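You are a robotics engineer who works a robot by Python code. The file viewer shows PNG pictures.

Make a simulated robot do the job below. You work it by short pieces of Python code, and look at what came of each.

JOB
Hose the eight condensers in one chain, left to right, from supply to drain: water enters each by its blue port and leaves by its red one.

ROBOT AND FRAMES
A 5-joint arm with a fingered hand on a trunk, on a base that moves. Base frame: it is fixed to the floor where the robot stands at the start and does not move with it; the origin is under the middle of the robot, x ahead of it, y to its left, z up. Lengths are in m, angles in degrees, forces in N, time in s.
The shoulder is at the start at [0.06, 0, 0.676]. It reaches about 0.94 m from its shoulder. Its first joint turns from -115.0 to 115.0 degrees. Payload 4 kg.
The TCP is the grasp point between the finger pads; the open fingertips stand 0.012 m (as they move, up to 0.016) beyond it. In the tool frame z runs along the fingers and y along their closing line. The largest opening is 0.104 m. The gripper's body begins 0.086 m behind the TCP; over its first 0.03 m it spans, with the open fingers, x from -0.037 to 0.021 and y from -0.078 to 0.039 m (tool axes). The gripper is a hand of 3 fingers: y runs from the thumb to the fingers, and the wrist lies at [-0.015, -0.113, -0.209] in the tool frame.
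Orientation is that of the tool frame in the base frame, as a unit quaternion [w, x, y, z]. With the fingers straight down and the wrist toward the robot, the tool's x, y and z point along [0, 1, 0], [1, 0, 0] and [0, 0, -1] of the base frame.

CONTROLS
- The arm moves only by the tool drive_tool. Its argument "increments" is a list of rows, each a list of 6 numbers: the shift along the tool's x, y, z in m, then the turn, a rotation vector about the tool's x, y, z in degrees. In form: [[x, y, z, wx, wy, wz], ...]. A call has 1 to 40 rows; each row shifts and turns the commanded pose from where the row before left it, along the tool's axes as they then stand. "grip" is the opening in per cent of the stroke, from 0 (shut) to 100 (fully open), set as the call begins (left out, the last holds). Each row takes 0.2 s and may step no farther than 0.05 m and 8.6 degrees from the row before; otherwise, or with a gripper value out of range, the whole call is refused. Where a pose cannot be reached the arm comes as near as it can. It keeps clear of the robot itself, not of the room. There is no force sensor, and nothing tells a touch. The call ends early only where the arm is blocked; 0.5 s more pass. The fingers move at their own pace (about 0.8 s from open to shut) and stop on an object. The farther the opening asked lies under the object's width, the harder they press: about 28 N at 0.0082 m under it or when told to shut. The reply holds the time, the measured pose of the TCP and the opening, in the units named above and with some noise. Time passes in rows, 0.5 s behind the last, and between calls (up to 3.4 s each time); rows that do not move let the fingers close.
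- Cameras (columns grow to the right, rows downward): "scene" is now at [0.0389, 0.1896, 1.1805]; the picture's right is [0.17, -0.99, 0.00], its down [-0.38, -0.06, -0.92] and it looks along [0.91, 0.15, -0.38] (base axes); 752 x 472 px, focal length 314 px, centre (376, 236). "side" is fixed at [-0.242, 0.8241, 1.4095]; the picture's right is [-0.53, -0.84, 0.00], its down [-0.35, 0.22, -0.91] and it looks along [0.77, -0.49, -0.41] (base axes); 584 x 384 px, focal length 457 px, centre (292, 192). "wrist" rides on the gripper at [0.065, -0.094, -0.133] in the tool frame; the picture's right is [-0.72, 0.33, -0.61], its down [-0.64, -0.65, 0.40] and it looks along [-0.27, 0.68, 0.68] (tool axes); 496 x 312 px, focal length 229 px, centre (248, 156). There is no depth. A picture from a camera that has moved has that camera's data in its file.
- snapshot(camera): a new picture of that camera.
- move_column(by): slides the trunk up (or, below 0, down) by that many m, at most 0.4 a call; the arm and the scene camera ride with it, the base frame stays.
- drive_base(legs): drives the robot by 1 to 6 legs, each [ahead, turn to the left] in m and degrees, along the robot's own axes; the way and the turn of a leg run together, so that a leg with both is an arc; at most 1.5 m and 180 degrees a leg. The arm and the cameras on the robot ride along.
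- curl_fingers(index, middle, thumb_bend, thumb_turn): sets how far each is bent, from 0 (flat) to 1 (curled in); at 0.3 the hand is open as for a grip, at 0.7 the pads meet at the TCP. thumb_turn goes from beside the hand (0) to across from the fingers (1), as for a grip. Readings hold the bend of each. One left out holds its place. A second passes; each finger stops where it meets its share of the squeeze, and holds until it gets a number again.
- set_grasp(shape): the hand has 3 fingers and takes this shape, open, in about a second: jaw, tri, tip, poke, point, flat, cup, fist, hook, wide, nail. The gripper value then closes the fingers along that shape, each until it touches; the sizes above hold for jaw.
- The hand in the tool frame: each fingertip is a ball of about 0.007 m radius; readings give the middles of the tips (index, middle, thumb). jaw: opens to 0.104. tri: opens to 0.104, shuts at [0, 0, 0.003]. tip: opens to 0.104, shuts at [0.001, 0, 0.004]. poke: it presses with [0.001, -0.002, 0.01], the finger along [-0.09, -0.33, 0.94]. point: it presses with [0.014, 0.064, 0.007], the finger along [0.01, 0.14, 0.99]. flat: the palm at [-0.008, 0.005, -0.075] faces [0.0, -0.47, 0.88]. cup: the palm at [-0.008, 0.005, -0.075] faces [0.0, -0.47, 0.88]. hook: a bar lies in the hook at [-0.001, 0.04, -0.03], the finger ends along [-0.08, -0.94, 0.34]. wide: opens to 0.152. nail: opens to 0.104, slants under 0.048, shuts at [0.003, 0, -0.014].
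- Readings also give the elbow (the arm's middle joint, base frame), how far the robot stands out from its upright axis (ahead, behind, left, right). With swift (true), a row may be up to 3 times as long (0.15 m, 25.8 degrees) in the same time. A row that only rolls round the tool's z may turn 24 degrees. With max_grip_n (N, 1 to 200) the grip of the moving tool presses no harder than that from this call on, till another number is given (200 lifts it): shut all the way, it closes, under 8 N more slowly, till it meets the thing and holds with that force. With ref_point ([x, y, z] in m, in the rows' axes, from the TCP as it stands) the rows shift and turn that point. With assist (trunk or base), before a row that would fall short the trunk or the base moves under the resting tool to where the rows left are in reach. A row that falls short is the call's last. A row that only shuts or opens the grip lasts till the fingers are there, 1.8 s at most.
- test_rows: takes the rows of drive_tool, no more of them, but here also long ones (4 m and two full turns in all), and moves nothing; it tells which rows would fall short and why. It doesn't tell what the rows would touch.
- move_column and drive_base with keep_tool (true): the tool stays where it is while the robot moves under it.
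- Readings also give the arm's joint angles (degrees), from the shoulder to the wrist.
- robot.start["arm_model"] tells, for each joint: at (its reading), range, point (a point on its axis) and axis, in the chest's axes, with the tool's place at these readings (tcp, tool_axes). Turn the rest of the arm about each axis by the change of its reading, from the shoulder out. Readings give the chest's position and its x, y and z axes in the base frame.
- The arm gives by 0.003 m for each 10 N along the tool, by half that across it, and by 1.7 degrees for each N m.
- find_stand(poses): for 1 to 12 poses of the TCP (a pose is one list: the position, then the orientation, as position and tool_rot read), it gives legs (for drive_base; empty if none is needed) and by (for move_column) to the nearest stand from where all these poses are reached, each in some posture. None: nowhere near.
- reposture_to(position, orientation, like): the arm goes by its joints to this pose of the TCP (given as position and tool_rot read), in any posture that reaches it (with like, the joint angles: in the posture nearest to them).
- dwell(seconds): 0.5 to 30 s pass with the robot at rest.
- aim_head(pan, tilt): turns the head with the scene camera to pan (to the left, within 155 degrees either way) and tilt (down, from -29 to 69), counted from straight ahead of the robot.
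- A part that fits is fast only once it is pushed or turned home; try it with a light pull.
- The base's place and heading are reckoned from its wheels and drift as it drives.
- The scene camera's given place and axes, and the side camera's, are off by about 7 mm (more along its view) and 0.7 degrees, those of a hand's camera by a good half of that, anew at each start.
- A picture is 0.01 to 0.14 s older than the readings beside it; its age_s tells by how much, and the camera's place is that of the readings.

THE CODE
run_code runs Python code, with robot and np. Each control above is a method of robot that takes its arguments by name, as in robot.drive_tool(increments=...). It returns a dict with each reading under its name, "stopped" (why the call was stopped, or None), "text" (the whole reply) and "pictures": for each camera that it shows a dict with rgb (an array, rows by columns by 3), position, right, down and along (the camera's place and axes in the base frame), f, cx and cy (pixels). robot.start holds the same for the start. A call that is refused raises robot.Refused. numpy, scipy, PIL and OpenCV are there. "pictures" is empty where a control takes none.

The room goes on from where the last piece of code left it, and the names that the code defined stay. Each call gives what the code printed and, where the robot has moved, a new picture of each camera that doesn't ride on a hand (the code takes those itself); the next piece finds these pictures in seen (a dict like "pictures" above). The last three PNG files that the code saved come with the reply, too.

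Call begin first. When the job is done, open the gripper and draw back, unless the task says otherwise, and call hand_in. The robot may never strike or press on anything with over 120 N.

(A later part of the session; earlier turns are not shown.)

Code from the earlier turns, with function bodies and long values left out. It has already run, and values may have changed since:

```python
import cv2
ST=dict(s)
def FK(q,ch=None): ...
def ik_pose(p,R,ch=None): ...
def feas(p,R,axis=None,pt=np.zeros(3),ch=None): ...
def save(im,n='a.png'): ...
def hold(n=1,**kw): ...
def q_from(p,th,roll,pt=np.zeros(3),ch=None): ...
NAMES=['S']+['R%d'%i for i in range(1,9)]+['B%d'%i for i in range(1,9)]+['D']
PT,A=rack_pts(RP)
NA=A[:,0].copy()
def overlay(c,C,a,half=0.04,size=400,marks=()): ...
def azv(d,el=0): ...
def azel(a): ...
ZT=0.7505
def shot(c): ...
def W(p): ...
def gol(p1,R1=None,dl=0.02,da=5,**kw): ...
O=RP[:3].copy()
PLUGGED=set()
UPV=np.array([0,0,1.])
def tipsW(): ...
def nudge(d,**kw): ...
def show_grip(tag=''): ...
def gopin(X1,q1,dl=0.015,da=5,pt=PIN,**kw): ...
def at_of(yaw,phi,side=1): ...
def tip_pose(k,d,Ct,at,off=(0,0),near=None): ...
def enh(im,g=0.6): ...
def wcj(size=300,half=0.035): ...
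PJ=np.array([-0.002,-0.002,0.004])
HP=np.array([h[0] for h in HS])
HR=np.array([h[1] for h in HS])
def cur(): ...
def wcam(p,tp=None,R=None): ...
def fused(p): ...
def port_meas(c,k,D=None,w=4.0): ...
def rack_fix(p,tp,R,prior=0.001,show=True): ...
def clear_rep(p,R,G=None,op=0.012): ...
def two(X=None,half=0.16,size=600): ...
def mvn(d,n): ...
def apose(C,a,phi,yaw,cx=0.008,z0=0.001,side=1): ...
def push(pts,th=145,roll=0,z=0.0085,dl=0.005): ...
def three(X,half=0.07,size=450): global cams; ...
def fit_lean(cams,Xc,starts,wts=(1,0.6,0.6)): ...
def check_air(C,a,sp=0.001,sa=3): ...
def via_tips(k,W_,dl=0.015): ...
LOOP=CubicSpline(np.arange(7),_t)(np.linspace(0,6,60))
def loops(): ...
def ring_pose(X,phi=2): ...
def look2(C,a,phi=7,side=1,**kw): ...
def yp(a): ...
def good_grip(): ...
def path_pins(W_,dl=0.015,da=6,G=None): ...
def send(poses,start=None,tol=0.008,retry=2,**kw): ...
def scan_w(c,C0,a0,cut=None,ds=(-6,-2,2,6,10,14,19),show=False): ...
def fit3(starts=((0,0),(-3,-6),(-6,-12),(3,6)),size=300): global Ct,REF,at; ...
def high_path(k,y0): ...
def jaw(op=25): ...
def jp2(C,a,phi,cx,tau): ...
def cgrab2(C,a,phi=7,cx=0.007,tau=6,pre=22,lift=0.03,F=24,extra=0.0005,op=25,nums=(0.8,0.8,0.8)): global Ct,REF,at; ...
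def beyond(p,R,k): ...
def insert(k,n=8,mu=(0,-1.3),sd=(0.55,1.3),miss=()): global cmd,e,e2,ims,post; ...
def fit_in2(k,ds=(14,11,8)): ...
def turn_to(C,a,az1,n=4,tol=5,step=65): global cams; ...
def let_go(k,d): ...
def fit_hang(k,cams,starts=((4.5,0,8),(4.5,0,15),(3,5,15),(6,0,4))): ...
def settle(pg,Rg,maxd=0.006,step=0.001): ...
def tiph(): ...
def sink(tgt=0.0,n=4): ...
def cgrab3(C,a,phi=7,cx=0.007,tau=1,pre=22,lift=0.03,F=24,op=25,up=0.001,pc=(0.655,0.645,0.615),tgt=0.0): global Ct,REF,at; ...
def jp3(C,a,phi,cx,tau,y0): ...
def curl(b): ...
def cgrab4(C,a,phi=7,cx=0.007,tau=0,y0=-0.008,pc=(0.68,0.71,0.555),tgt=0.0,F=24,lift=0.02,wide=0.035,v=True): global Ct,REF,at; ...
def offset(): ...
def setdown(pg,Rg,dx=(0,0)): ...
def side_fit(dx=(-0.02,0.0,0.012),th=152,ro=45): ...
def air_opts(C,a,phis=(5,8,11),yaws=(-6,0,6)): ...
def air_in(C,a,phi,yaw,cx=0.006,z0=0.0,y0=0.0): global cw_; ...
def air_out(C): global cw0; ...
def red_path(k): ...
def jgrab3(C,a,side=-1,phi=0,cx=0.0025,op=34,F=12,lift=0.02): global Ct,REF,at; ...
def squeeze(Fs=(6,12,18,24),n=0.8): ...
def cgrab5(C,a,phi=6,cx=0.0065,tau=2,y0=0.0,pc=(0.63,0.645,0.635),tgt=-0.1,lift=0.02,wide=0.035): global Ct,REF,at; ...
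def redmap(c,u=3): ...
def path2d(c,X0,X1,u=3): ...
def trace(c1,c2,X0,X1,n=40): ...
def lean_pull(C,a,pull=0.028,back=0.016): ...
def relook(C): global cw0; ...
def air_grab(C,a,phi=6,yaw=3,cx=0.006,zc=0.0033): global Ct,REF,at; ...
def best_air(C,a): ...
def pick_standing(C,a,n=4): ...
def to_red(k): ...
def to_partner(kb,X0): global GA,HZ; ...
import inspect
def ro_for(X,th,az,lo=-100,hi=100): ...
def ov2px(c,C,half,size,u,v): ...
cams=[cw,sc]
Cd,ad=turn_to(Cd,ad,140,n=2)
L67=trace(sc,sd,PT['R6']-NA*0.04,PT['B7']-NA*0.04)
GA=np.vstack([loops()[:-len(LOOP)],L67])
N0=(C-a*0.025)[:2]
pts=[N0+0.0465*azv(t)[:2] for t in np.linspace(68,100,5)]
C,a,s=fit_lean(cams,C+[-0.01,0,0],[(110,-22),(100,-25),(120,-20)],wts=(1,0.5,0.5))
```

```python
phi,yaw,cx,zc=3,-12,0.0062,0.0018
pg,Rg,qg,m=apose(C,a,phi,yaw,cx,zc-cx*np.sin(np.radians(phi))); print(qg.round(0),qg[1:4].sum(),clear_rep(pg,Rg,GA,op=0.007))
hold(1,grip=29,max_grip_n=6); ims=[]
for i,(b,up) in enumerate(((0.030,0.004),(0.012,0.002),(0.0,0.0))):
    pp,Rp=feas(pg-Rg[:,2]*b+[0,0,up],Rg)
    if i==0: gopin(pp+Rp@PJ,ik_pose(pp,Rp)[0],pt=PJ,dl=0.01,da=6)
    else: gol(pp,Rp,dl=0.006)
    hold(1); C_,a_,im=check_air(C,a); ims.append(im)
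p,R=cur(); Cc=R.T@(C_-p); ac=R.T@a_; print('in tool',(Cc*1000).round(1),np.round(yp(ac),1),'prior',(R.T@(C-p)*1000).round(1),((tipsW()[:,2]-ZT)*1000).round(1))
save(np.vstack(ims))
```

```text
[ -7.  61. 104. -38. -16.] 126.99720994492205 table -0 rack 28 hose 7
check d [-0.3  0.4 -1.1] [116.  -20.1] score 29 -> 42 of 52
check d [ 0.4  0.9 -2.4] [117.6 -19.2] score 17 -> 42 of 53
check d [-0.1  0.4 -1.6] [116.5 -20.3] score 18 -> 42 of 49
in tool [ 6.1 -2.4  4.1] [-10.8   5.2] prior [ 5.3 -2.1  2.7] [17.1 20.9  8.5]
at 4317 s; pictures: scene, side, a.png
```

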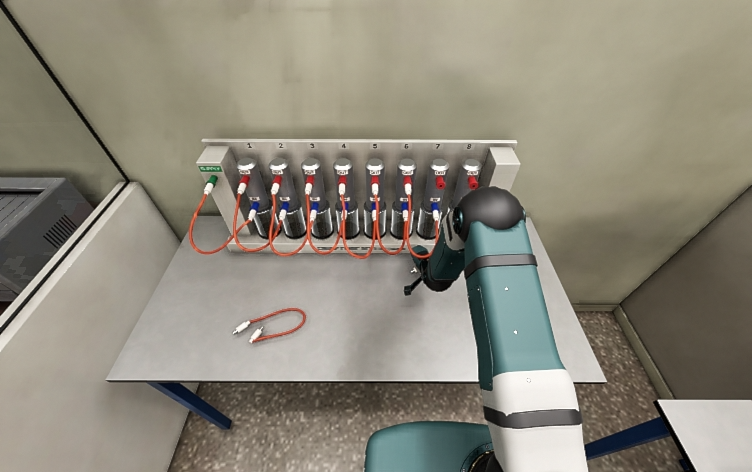

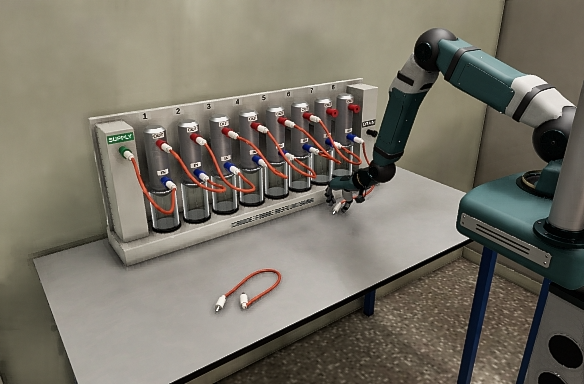

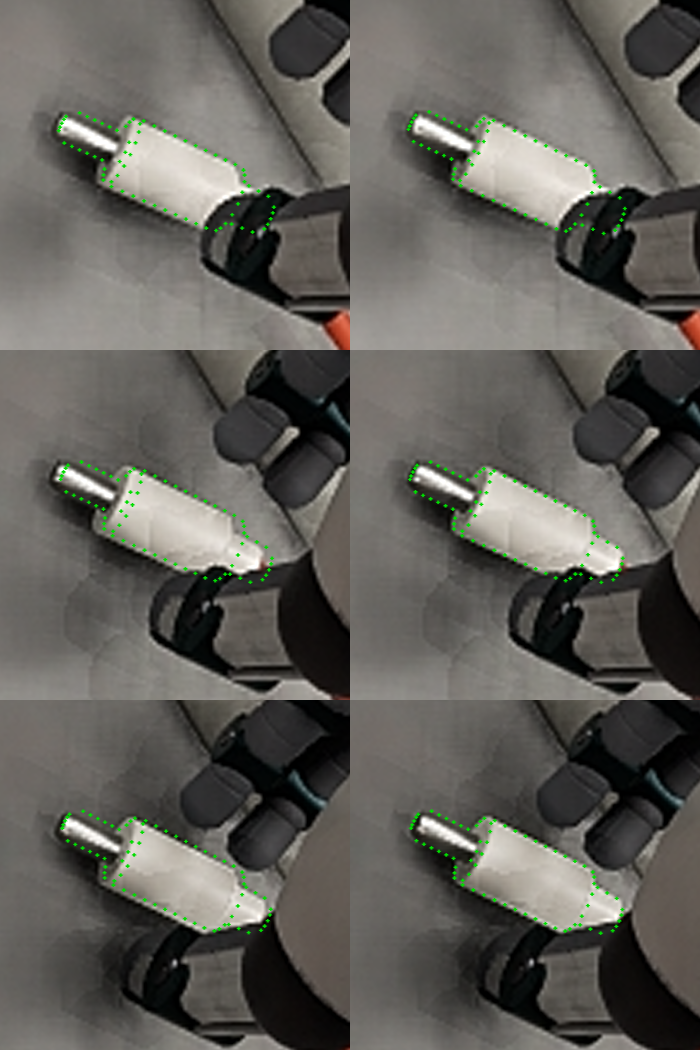

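```python
curl((0.625,0.635,0.628)); show_grip('near'); p,R=cur()
nudge(R@np.array([0,-0.0008,0.002])); hold(1); print(((tipsW()[:,2]-ZT)*1000).round(1)); C_,a_,im=check_air(C,a); p,R=cur(); print((R.T@(C_-p)*1000).round(1))
ims=[wcj()]; hold(1,max_grip_n=6); curl((0.645,0.66,0.645)); show_grip('touch'); ims.append(wcj())
squeeze(n=0.78); ims.append(wcj())
T=np.array(ST['fingertips']); Ct=np.array([0.0075,(T[0,1]+T[2,1])/2,0.003]); at=at_of(-1,3); REF=None
save(np.hstack(ims))
```

```text
near gap 0.0226 [[6.8, 18.4, 4.4], [-11.3, 16.3, 3.8], [0.6, -18.8, 3.5]] [0.62, 0.63, 0.63, 1.0]
[14.9 19.   7.9]
check d [ 1.3  0.8 -0.7] [116.9 -19.5] score 25 -> 37 of 48
[6.5 1.  2.9]
touch gap 0.0138 [[5.4, 14.5, 4.3], [-11.1, 12.1, 3.8], [-1.0, -13.6, 3.1]] [0.64, 0.66, 0.65, 1.0]
F24 gap 0.0 [[6.7, 5.0, 1.1], [-9.1, -0.9, -3.4], [1.7, -3.4, 0.8]] [0.72, 0.74, 0.71, 1.0]
at 4326 s; pictures: scene, side, a.png
```

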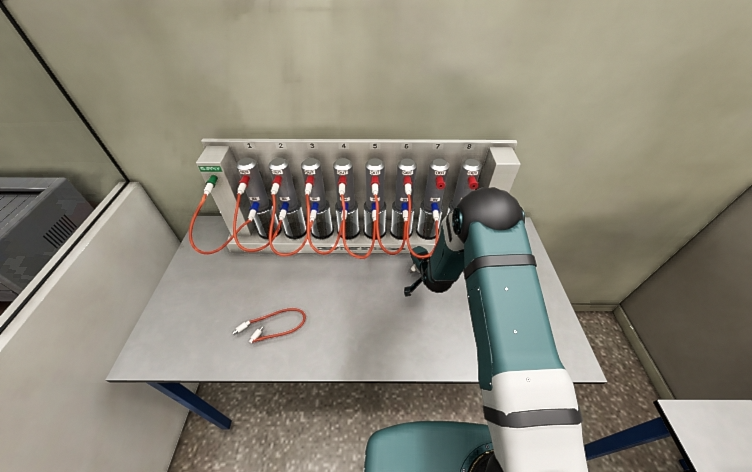

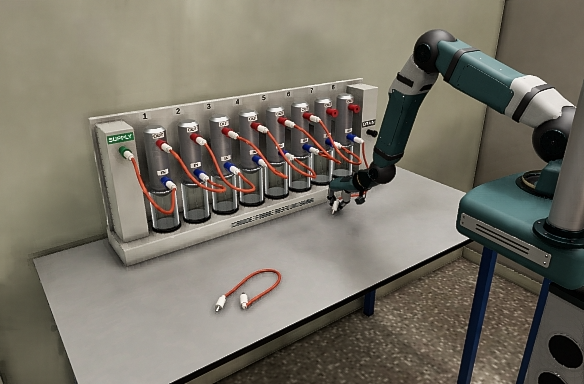

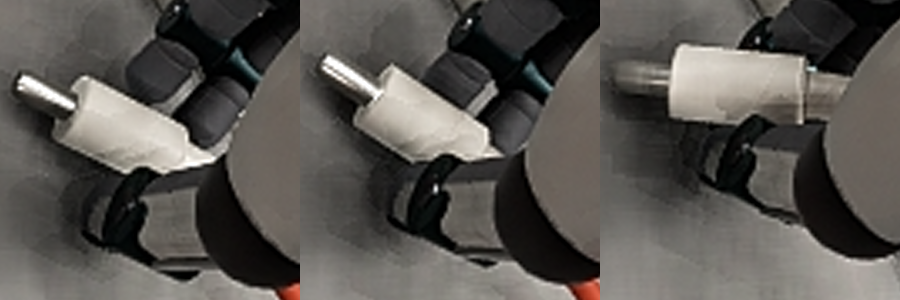

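```python
hold(1,max_grip_n=5); curl((0.66,0.66,0.655)); ims=[wcj()]; curl((0.61,0.61,0.615)); hold(2); ims.append(wcj())
p,R=cur(); pp,Rp=feas(p-R[:,2]*0.022+[0,0,0.003],R); gol(pp,Rp,dl=0.006); hold(1); cw0=W(shot('wrist'))
send(path_pins([((0.75,-0.025,0.808),124,0)],dl=0.012,da=7)); hold(1)
im=three(C,0.07,450)
C,a,s=fit_lean([cams[0],cw0,cams[1],cams[2]],C,[(118,-20),(108,-25),(130,-25)],wts=(1,0.7,0.5,0.5))
save(np.vstack([np.hstack(ims*2),np.hstack([overlay(c,C,a,0.05,300) for c in [cw0]+cams])]))
```

```text
[0.8004 0.0062 0.7632] [122.  -18.1] [63.0, 55.2, 45.7, 58.4]
[0.8004 0.0062 0.7632] [122.  -18.1] [63.0, 55.2, 45.8, 58.3]
[0.8004 0.0062 0.7632] [122.1 -18.1] [63.2, 55.3, 45.6, 58.4]
at 4334 s; pictures: scene, side, a.png
```

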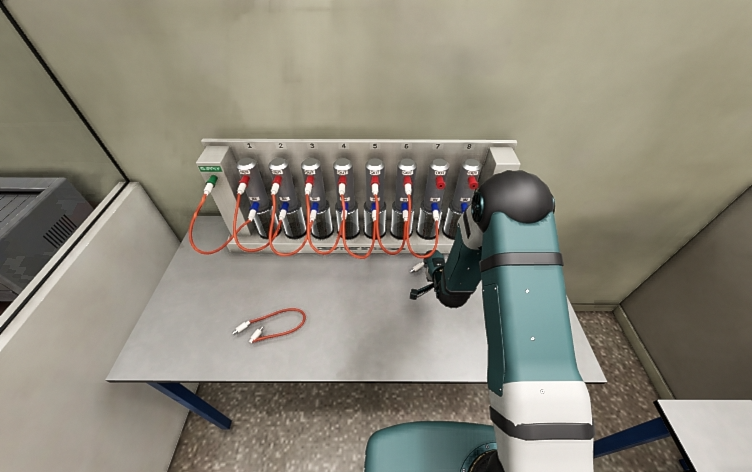

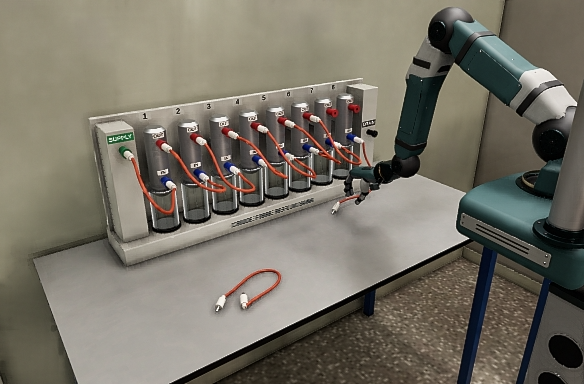

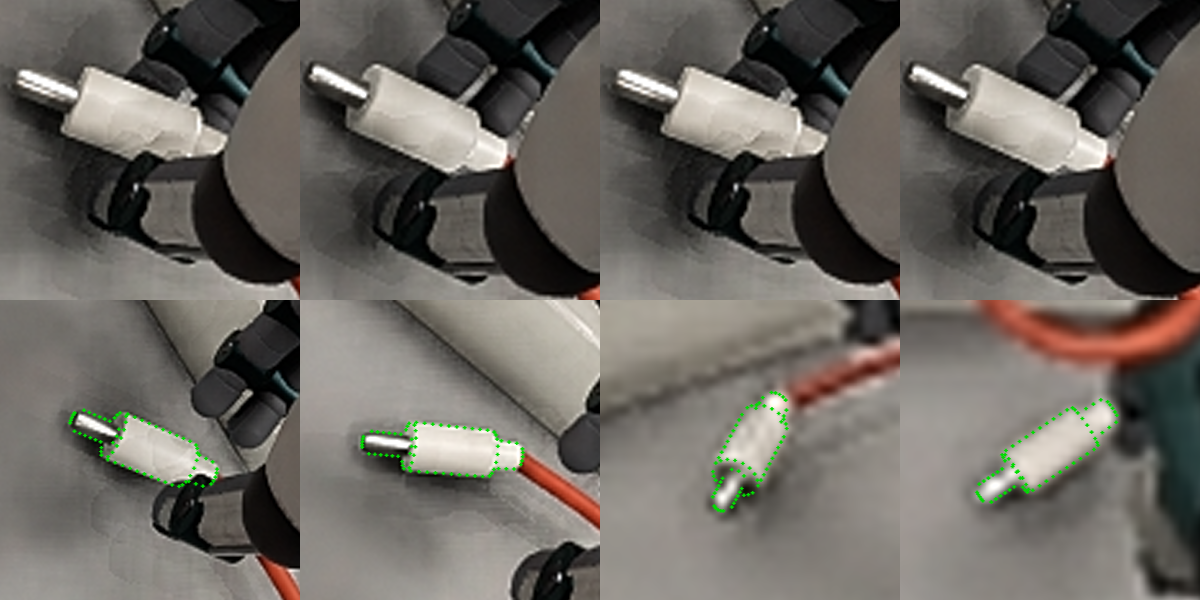

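```python
def low_in(C,a,phi,yaw,cx,zc):
    pg,Rg,qg,m=apose(C,a,phi,yaw,cx,zc-cx*np.sin(np.radians(phi))); print(qg.round(0),qg[1:4].sum(),clear_rep(pg,Rg,GA,op=0.007))
    jaw(29); hold(1,max_grip_n=6); ims=[]
    for i,(b,up) in enumerate(((0.030,0.004),(0.012,0.002),(0.0,0.0))):
        pp,Rp=feas(pg-Rg[:,2]*b+[0,0,up],Rg)
        if i==0: gopin(pp+Rp@PJ,ik_pose(pp,Rp)[0],pt=PJ,dl=0.01,da=6)
        else: gol(pp,Rp,dl=0.006)
    hold(1); C_,a_,im=check_air(C,a)
    p,R=cur(); Cc=R.T@(C_-p); ac=R.T@a_; print('in tool',(Cc*1000).round(1),np.round(yp(ac),1),'prior',(R.T@(C-p)*1000).round(1),((tipsW()[:,2]-ZT)*1000).round(1))
    return Cc,ac,im
Cc,ac,im=low_in(C,a,3,-14,0.0062,0.0022); save(im)
```

```text
[ -8.  61. 102. -32. -17.] 130.6131090010671 table 1 rack 22 hose -8
check d [ 0.   0.6 -0.8] [119.7 -19.8] score 38 -> 46 of 52
in tool [ 7.4 -1.9  3.3] [-12.    5.1] prior [ 6.7 -2.   2.6] [16.1 19.1 10.4]
at 4341 s; pictures: scene, side, a.png
```

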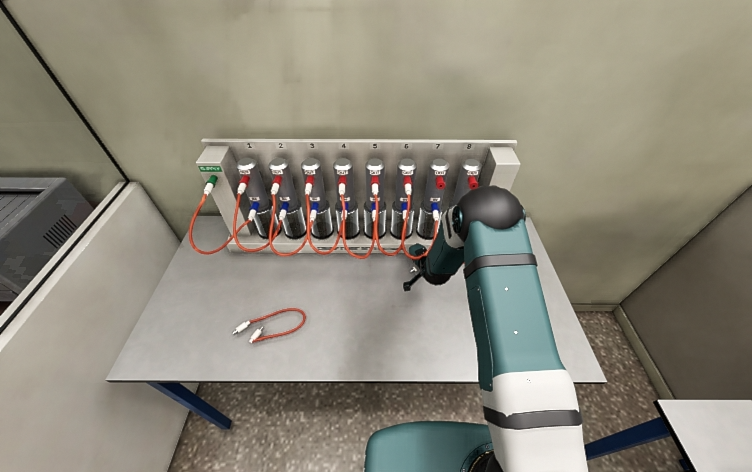

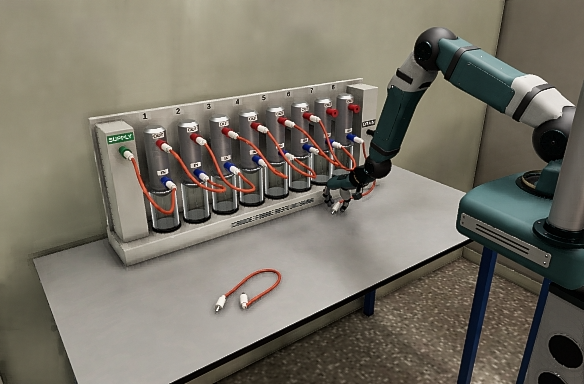

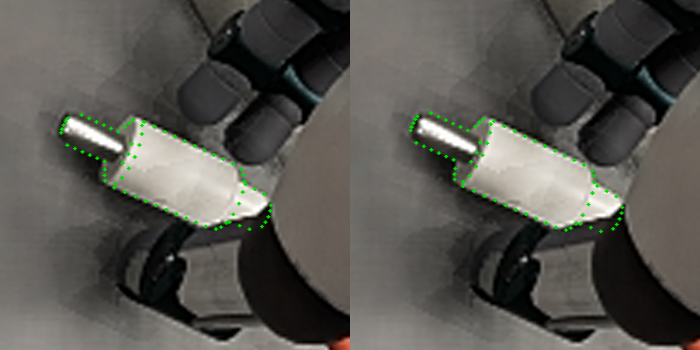

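```python
p,R=cur(); nudge(R@np.array([0.0008,-0.0006,0.0002])); hold(1)
curl((0.625,0.635,0.625)); show_grip('near'); curl((0.645,0.66,0.645)); show_grip('touch'); ims=[wcj()]
squeeze((6,12),n=0.78)
T=np.array(ST['fingertips']); Ct=np.array([0.0075,(T[0,1]+T[2,1])/2,0.003]); at=at_of(-1,3); REF=None
if ST['finger_gap']>0.005: ims.append(fit3(starts=((0,0),(-4,-6),(3,3),(4,-5)))); print('offset %.1f'%offset())
else: ims.append(wcj())
save(np.hstack(ims))
```

```text
near gap 0.0208 [[6.7, 17.0, 4.2], [-10.7, 17.1, 3.4], [0.8, -17.5, 2.8]] [0.62, 0.63, 0.62, 1.0]
touch gap 0.0169 [[6.1, 14.7, 4.0], [-11.0, 12.9, 3.5], [1.2, -16.7, 2.5]] [0.64, 0.66, 0.64, 1.0]
F12 gap 0.011 [[6.3, 10.2, 3.6], [-10.4, 8.6, 3.4], [0.5, -14.9, 2.6]] [0.69, 0.69, 0.66, 1.0]
in hand [ 6.  -3.4  2.8] yaw -5.1 phi 3.9 beta 0.1 [39.6, 32.4, 57.4] gap 0.011 [73, 73, 68, 77]
offset -0.4
at 4346 s; pictures: scene, side, a.png
```

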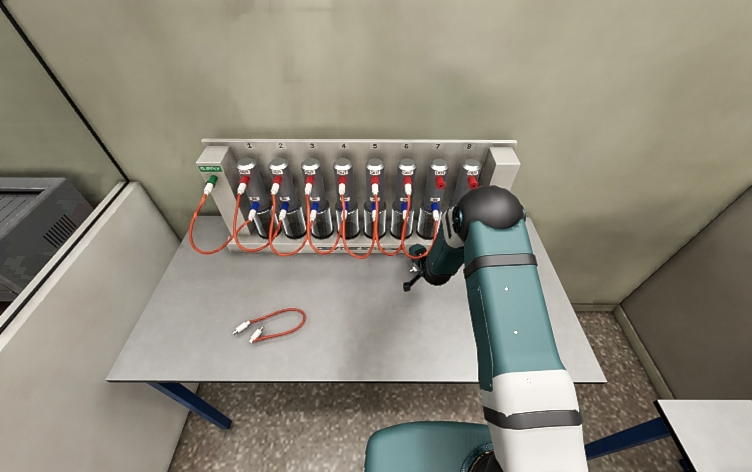

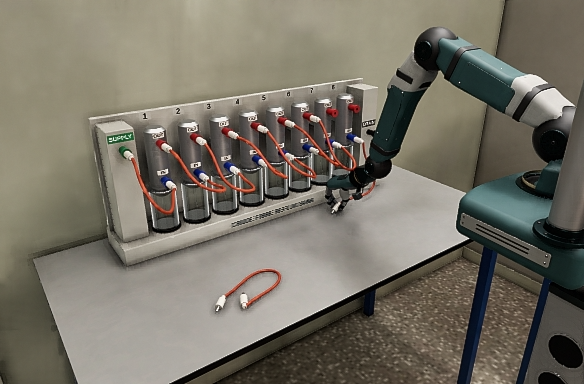

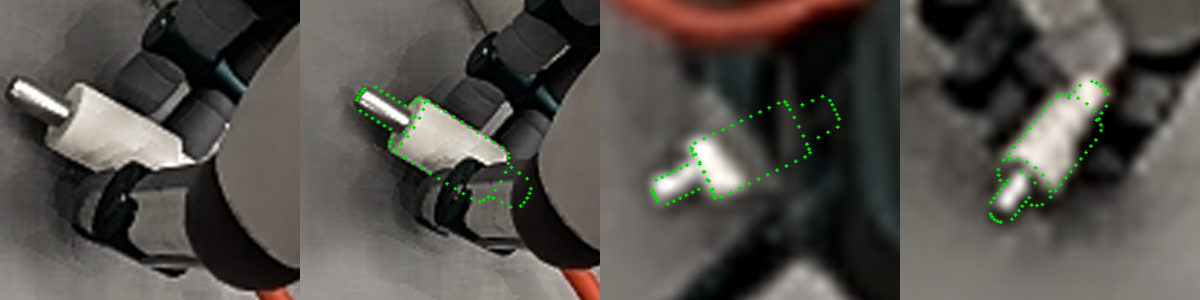

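```python
squeeze((18,24),n=0.78); k='R7'
assert ST['finger_gap']>0.007
X=cur()[0]; gol(X+[-0.008,-0.002,0.010],dl=0.006)
W_=[((0.76,-0.035,0.782),126,-15),((0.705,-0.08,0.805),130,-5),((0.667,-0.10,0.85),142,8)]
send(path_pins(W_,dl=0.012,da=5,G=GA)); show_grip('out'); i1=two((0.75,-0.1,0.87),0.18,450)
send(path_pins(red_path(k),dl=0.012,da=5,G=GA)); show_grip('top')
im=fit3(starts=((0,0),(-6,-8),(-3,-14),(3,-4),(4,4),(-6,0)),size=300); print('offset %.1f'%offset()); save(np.vstack([i1,im]))
```

```text
F24 gap 0.0102 [[7.3, 8.1, 3.1], [-11.4, 5.1, 0.9], [2.6, -16.1, 4.0]] [0.7, 0.71, 0.69, 1.0]
clear 5
out gap 0.0102 [[7.3, 8.1, 3.1], [-11.0, 4.6, -0.3], [2.6, -16.1, 4.0]] [0.7, 0.71, 0.69, 1.0]
clear 84
top gap 0.0102 [[7.3, 8.1, 3.1], [-11.0, 4.6, -0.3], [2.6, -16.1, 4.0]] [0.7, 0.71, 0.69, 1.0]
in hand [ 7.8 -5.   2.4] yaw -0.1 phi 8.7 beta 6.8 [36.9, 46.5, 39.1] gap 0.0102 [69, 61, 64, 69, 69, 61]
offset -1.6
at 4359 s; pictures: scene, side, a.png
```

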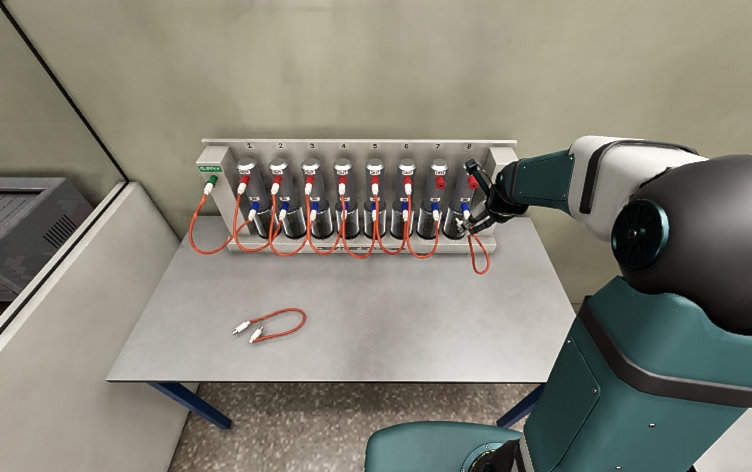

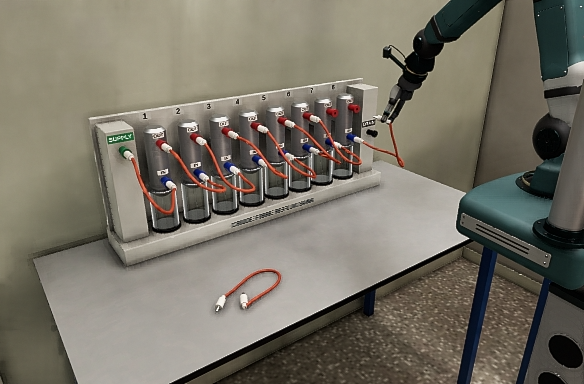

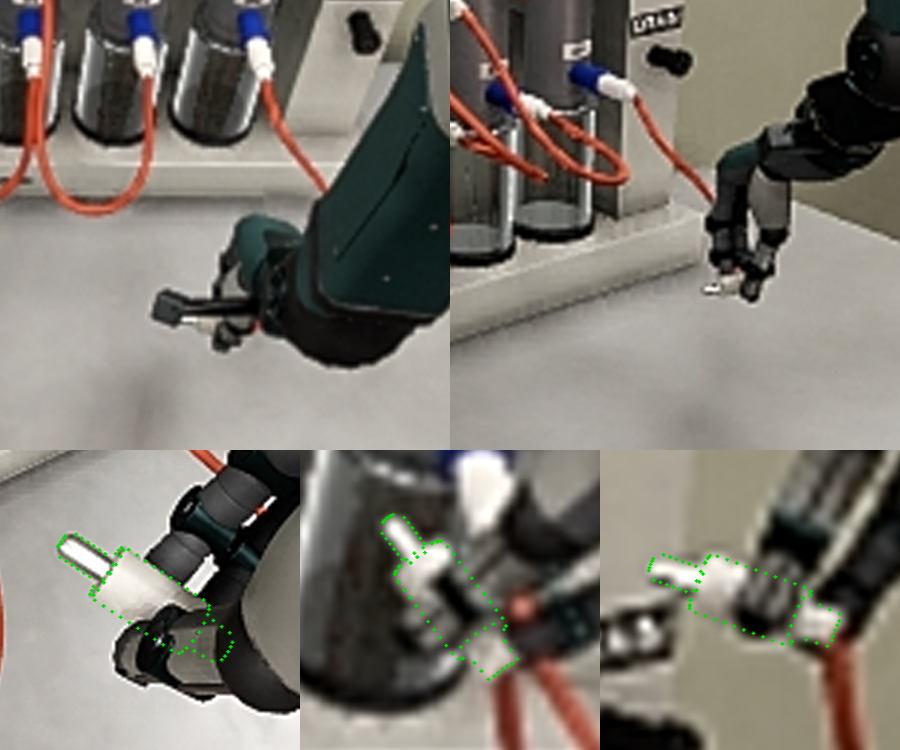

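```python
o=tip_pose(k,-0.014,Ct,at,off=(0,0),near=np.array([-10,30,70,70,95])); print(o[2].round(0),o[3],clear_rep(o[0],o[1],GA))
via_tips(k,[(0.05,-0.005,0.004),(0.014,0,0)])
done,im=insert(k,n=6,mu=(0,-0.5),sd=(0.7,1.2)); print(done,PLUGGED); save(im)
```

```text
[-1. 43. 66. 64. 92.] 22.84930479671311 table 274 rack -44 hose 70
peck (np.float64(0.0), np.float64(-0.6)) from [-2.6  0.1  0.3] rigid [0.7 0.2 0.1] seen [0.6 0.2 0.2] [-0.2  1.3] 41.4 0.0101
entered True
start rigid [0.7 0.2 0.1] seen [0.6 0.1 0.4] [-0.5  1.7] 42.4 0.0101
cmd 4.3 rigid [3.2 0.2 0.3] seen [3.1 0.  0.8] [-0.6  2. ] 38.3 0.0101
cmd 6.8 rigid [ 5. -0.  0.] seen [ 4.5 -0.2  0.7] [-0.8  2.3] 36.0 0.0101
cmd 9.3 rigid [ 7.5 -0.1  0.2] seen [ 7.  -0.6  0.8] [-1.5  2. ] 41.9 0.0101
cmd 11.3 rigid [ 8.3 -0.2 -0.1] seen [ 7.6 -0.8  0.9] [-1.4  2.7] 38.5 0.0101
cmd 13.3 rigid [ 9.6 -0.3  0.1] seen [ 8.8 -0.6  1. ] [-0.9  2.4] 35.6 0.0101
cmd 15.3 rigid [10.  -0.5  0.1] seen [ 9.1 -0.7  1.4] [-0.9  2.9] 36.6 0.0102
cmd 17.3 rigid [11.3 -0.9  0. ] seen [10.6 -0.6 -0.3] [-0.1  0.2] 24.9 0.0102
cmd 19.3 rigid [14.8 -1.   0.5] seen [14.  -0.7  0.2] [0.  0.2] 21.8 0.0102
cmd 21.3 rigid [15.1 -0.8  0.4] seen [14.4 -0.6  0.1] [-0.1  0.1] 18.8 0.0102
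relaxed rigid [14.3 -0.7  0.3] seen [13.7 -0.7  0.3] [-0.5  0.9] 24.0 0.0101
pull rigid [13.7 -0.7  0.5] seen [13.5 -0.7  0.6] [-0.6  1.5] 24.8 0.0101
R7 tip [13.8 -0.2  2.3] ang [1.1 5.7] [49.8]
seat 13.823329672648589
True {'B3', 'R4', 'B2', 'R6', 'B5', 'B8', 'R1', 'R7', 'S', 'B1', 'R3', 'B6', 'B4', 'R2', 'B7', 'R5'}
at 4377 s; pictures: scene, side, a.png
```

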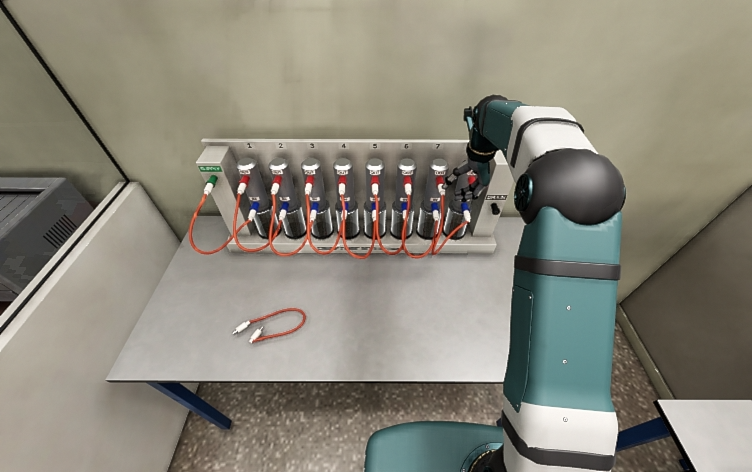

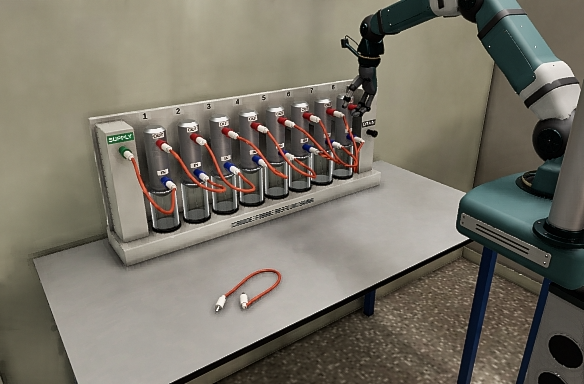

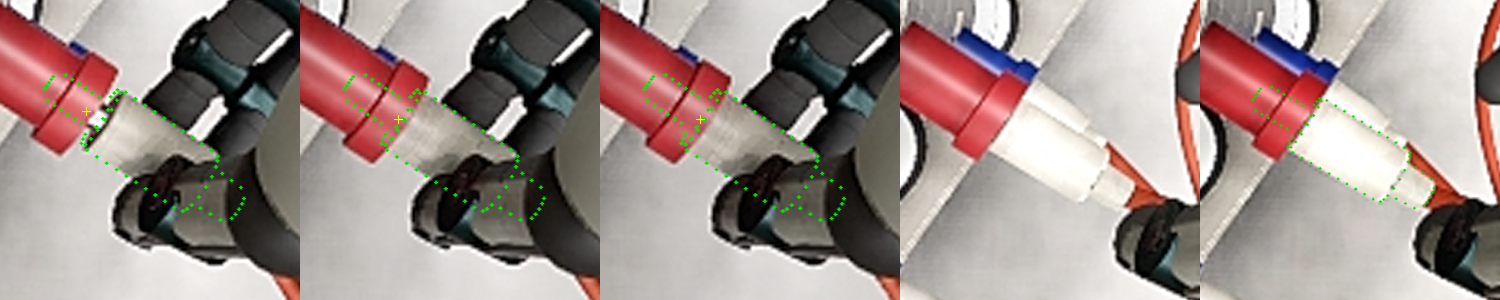

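```python
mvn([-20,-5,40],4); p,R=cur(); gol(np.array([p[0]-0.08,p[1]-0.01,1.14]),dl=0.02)
```

```text
at 4379 s; pictures: scene, side
```

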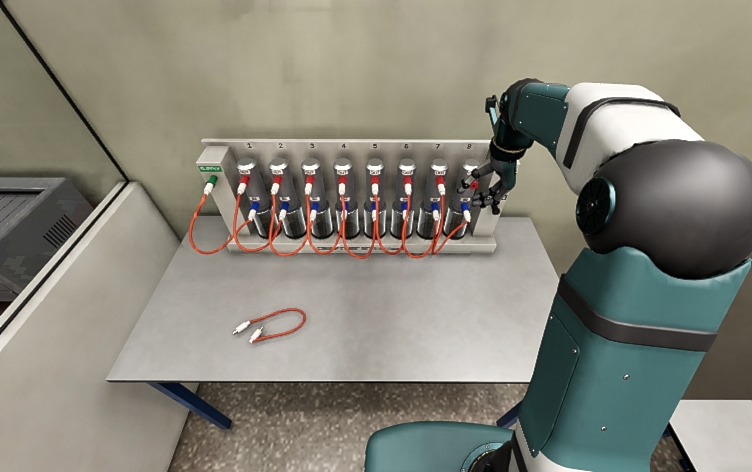

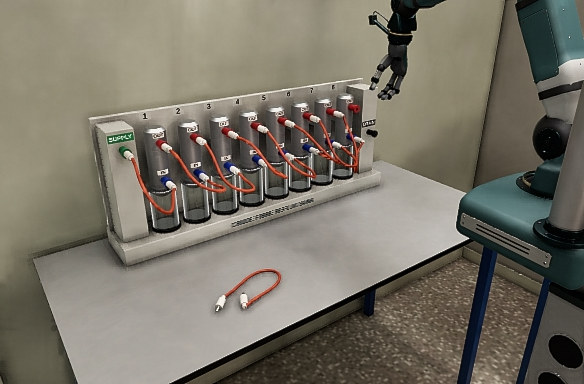

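```python
print(NAMES)
DV=[]
for X,th,ro in [((0.77,-0.22,1.06),125,70),((0.80,-0.23,0.985),135,75)]:
    send(path_pins([(X,th,ro)],dl=0.02,da=7,G=loops())); hold(2); print(clear_rep(*cur()))
    p=shot('wrist'); tp,R=fused(p); tp=rack_fix(p,tp,R,0.002,True); c=wcam(p,tp,R); DV.append((p,tp,R,c)); M=port_meas(c,'D',w=3.0); print('D edges',len(M or []))
ring=[PT['D']+0.011*(A[:,1]*np.cos(t)+UPV*np.sin(t)) for t in np.linspace(0,6.28,13)]
save(np.vstack([np.hstack([v[3]['rgb'],enh(overlay(v[3],PT['D'],None,0.04,312),0.5),enh(overlay(v[3],PT['D'],None,0.04,312,marks=[PT['D']]+ring),0.5)]) for v in DV]))
```

```text
['S', 'R1', 'R2', 'R3', 'R4', 'R5', 'R6', 'R7', 'R8', 'B1', 'B2', 'B3', 'B4', 'B5', 'B6', 'B7', 'B8', 'D']
clear 116
table 295 rack 91
rack_fix 64 shift [-0.74  0.31 -0.89] med px 0.27
D edges 23
clear 94
table 215 rack 63
rack_fix 48 shift [-0.53 -0.56 -1.77] med px 0.32
D edges 23
at 4384 s; pictures: scene, side, a.png
```

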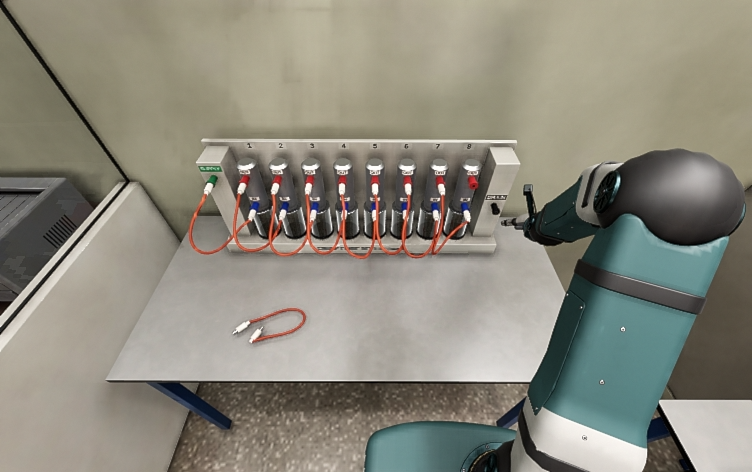

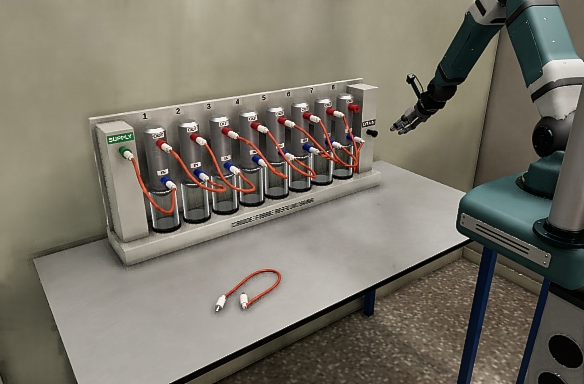

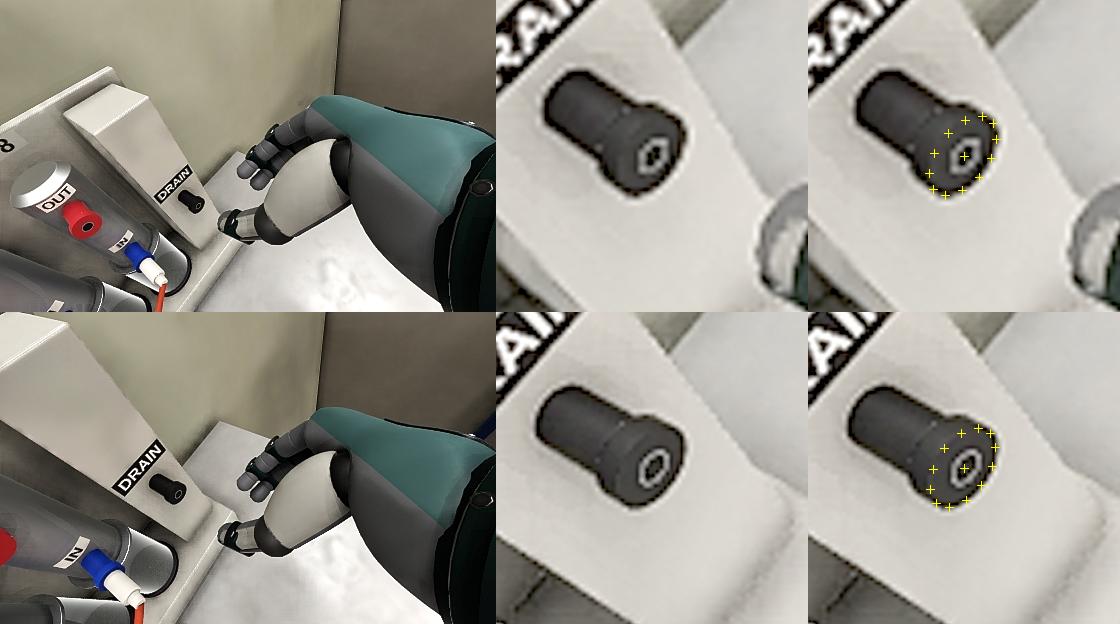

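```python
sc=W(shot('scene')); sd=W(shot('side')); c=DV[0][3]
save(np.hstack([overlay(cc,PT['D']+[0.03,0,0.15],None,0.08,450,marks=[PT['D']+NA*0.032+A[:,1]*s_*0.03+UPV*z_ for s_ in (-1,1) for z_ in (0.15,0.17)]) for cc in (c,sc,sd)]))
print(HP[-8:].round(3),HR[-8:])
send(path_pins([((0.70,-0.23,1.07),140,60),((0.58,-0.16,1.10),155,15),((0.54,0.15,1.08),158,5),((0.53,0.40,0.95),150,5),((0.535,0.485,0.85),145,5)],dl=0.03,da=7,G=loops())); jaw(30)
C,a,im,s,cw=look2(Cd,ad,7); save(np.hstack([im,cv2.resize(cw['rgb'],(636,400))]),'b.png')
```

```text
[[ 0.07  -0.103 -0.14 ]
 [ 0.07  -0.106 -0.15 ]
 [ 0.06  -0.1   -0.14 ]
 [ 0.05  -0.094 -0.141]
 [ 0.04  -0.088 -0.142]
 [ 0.03  -0.082 -0.143]
 [ 0.02  -0.076 -0.144]
 [ 0.01  -0.07  -0.145]] [0.018 0.018 0.006 0.006 0.006 0.006 0.006 0.006]
clear 60
look [0.5551 0.5154 0.7585] az 137.2 [68.6] yaw off 0.4
at 4398 s; pictures: scene, side, a.png, b.png
```

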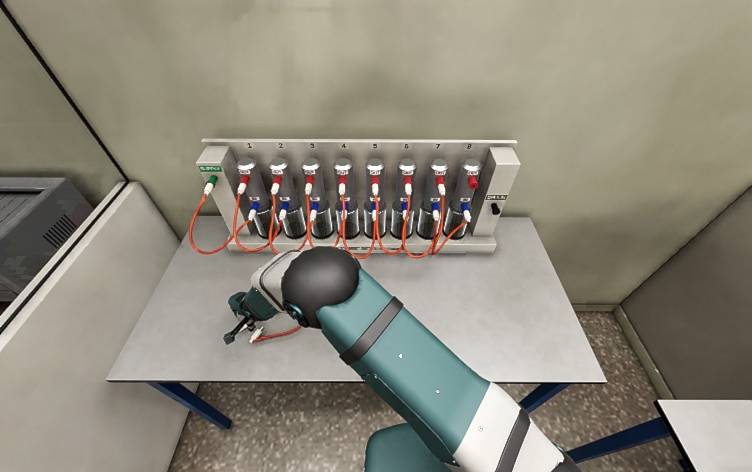

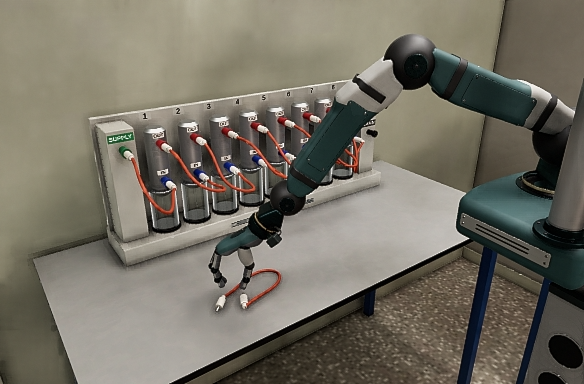

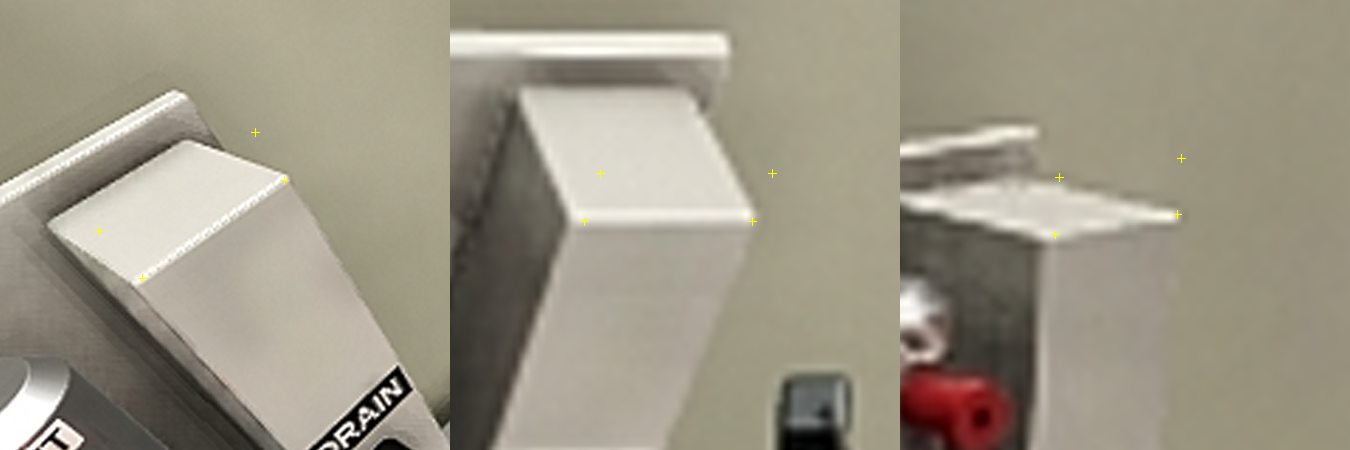

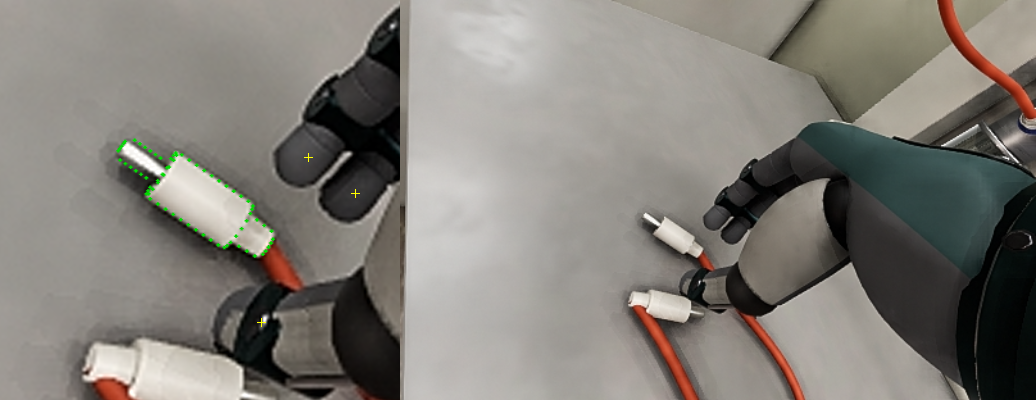

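```python
k='D'
pg,Rg,ims=cgrab5(C,a); save(np.hstack(ims))
```

```text
yaw off 2 [-57.  69.  76.  -4.   9.] table -1 rack 225 hose 83
sunk [3.7 1.6 2. ] 2
F24 gap 0.0086 [[5.8, 5.2, -2.5], [-8.8, 4.6, -2.8], [0.3, -16.6, 4.7]] [0.73, 0.72, 0.66, 1.0]
up gap 0.009 [[5.2, 5.5, -2.1], [-11.0, 2.9, -1.6], [-0.2, -17.6, 3.8]] [0.73, 0.73, 0.67, 1.0]
in hand [ 7.1 -6.   5. ] yaw -1.7 phi 5.6 beta 3.5 [43.2, 22.9, 52.8] gap 0.009 [69, 72, 70]
offset 3.7
at 4411 s; pictures: scene, side, a.png
```

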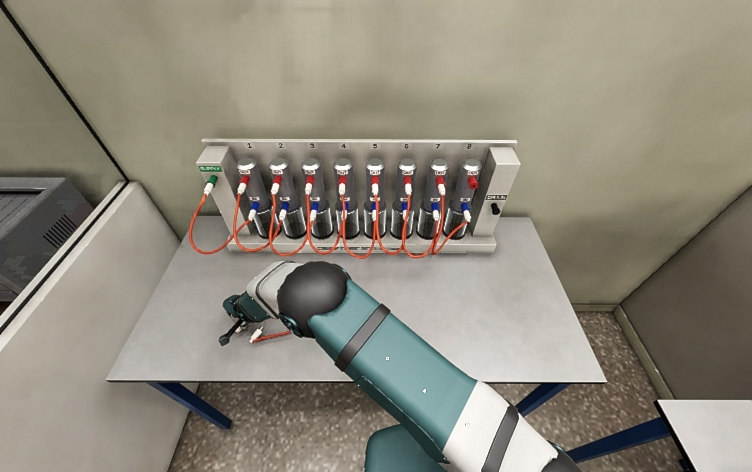

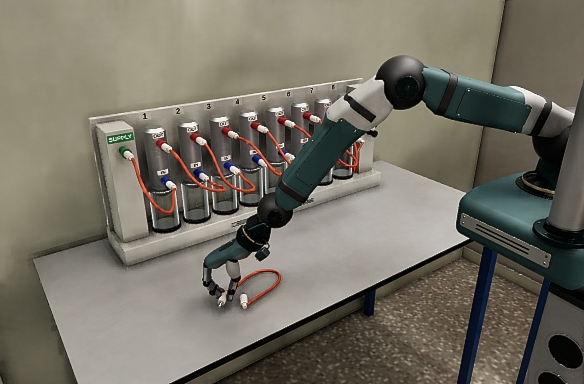

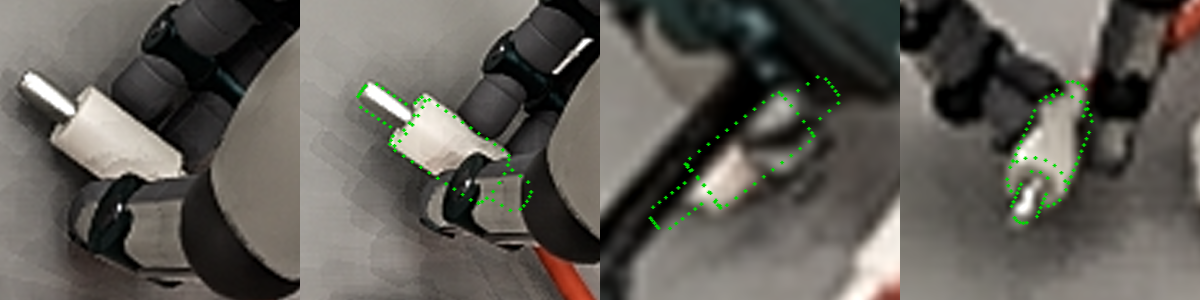

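```python
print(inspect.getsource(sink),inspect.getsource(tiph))
setdown(pg,Rg); C,a,im,s,cw=look2(C,a,7); save(np.hstack([im,cv2.resize(cw['rgb'],(636,400))]))
```

```text
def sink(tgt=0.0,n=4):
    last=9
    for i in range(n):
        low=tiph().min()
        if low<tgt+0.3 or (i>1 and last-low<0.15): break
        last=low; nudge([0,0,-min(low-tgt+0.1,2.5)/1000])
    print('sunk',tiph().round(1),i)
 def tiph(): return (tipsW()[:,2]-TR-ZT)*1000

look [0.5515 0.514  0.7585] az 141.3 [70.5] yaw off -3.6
at 4416 s; pictures: scene, side, a.png
```

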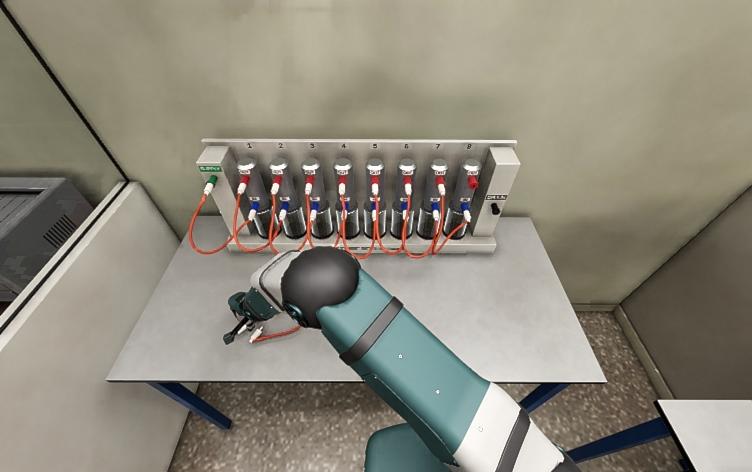

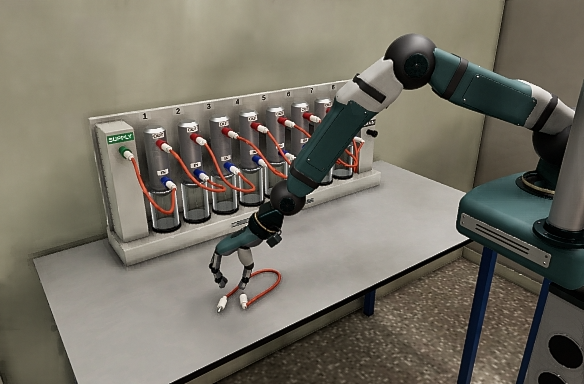

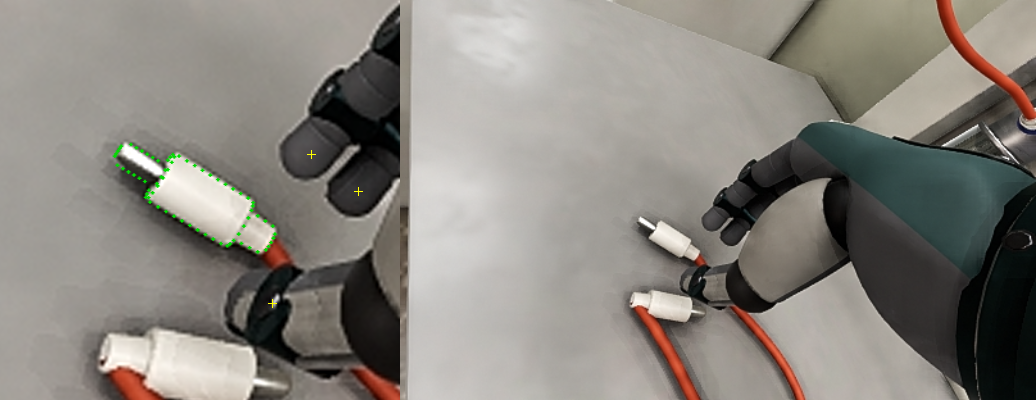

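```python
sink_old=sink
def sink(tgt=0.0,n=7):
    cmd_=0; z0=tiph().min()
    for i in range(n):
        low=tiph().min()
        if low<tgt+0.3 or cmd_-(z0-low)>3.5: break
        d=min(low-tgt+0.1,2.0); nudge([0,0,-d/1000]); cmd_+=d; print('  sink',round(d,1),tiph().round(1))
    print('sunk',tiph().round(1),i)
pg,Rg,ims=cgrab5(C,a); save(np.hstack(ims))
```

```text
yaw off -2 [-58.  68.  77.  -5.   9.] table -1 rack 228 hose 86
  sink 1.9 [2.8 1.6 1.8]
  sink 1.8 [2.2 2.2 1.2]
  sink 1.4 [2.3 1.9 1.9]
sunk [2.3 1.9 1.9] 3
F24 gap 0.0094 [[7.0, 3.8, 0.1], [-10.8, 6.3, -1.3], [-3.2, -18.2, 4.7]] [0.72, 0.72, 0.66, 1.0]
up gap 0.0094 [[7.4, 1.6, -1.1], [-9.8, 1.3, -3.0], [-0.7, -22.0, 3.5]] [0.73, 0.73, 0.66, 1.0]
in hand [  6.9 -10.3   5.3] yaw -4.0 phi 7.7 beta 3.7 [45.8, 36.2, 58.3] gap 0.0094 [83, 82, 79]
offset 3.6
at 4431 s; pictures: scene, side, a.png
```

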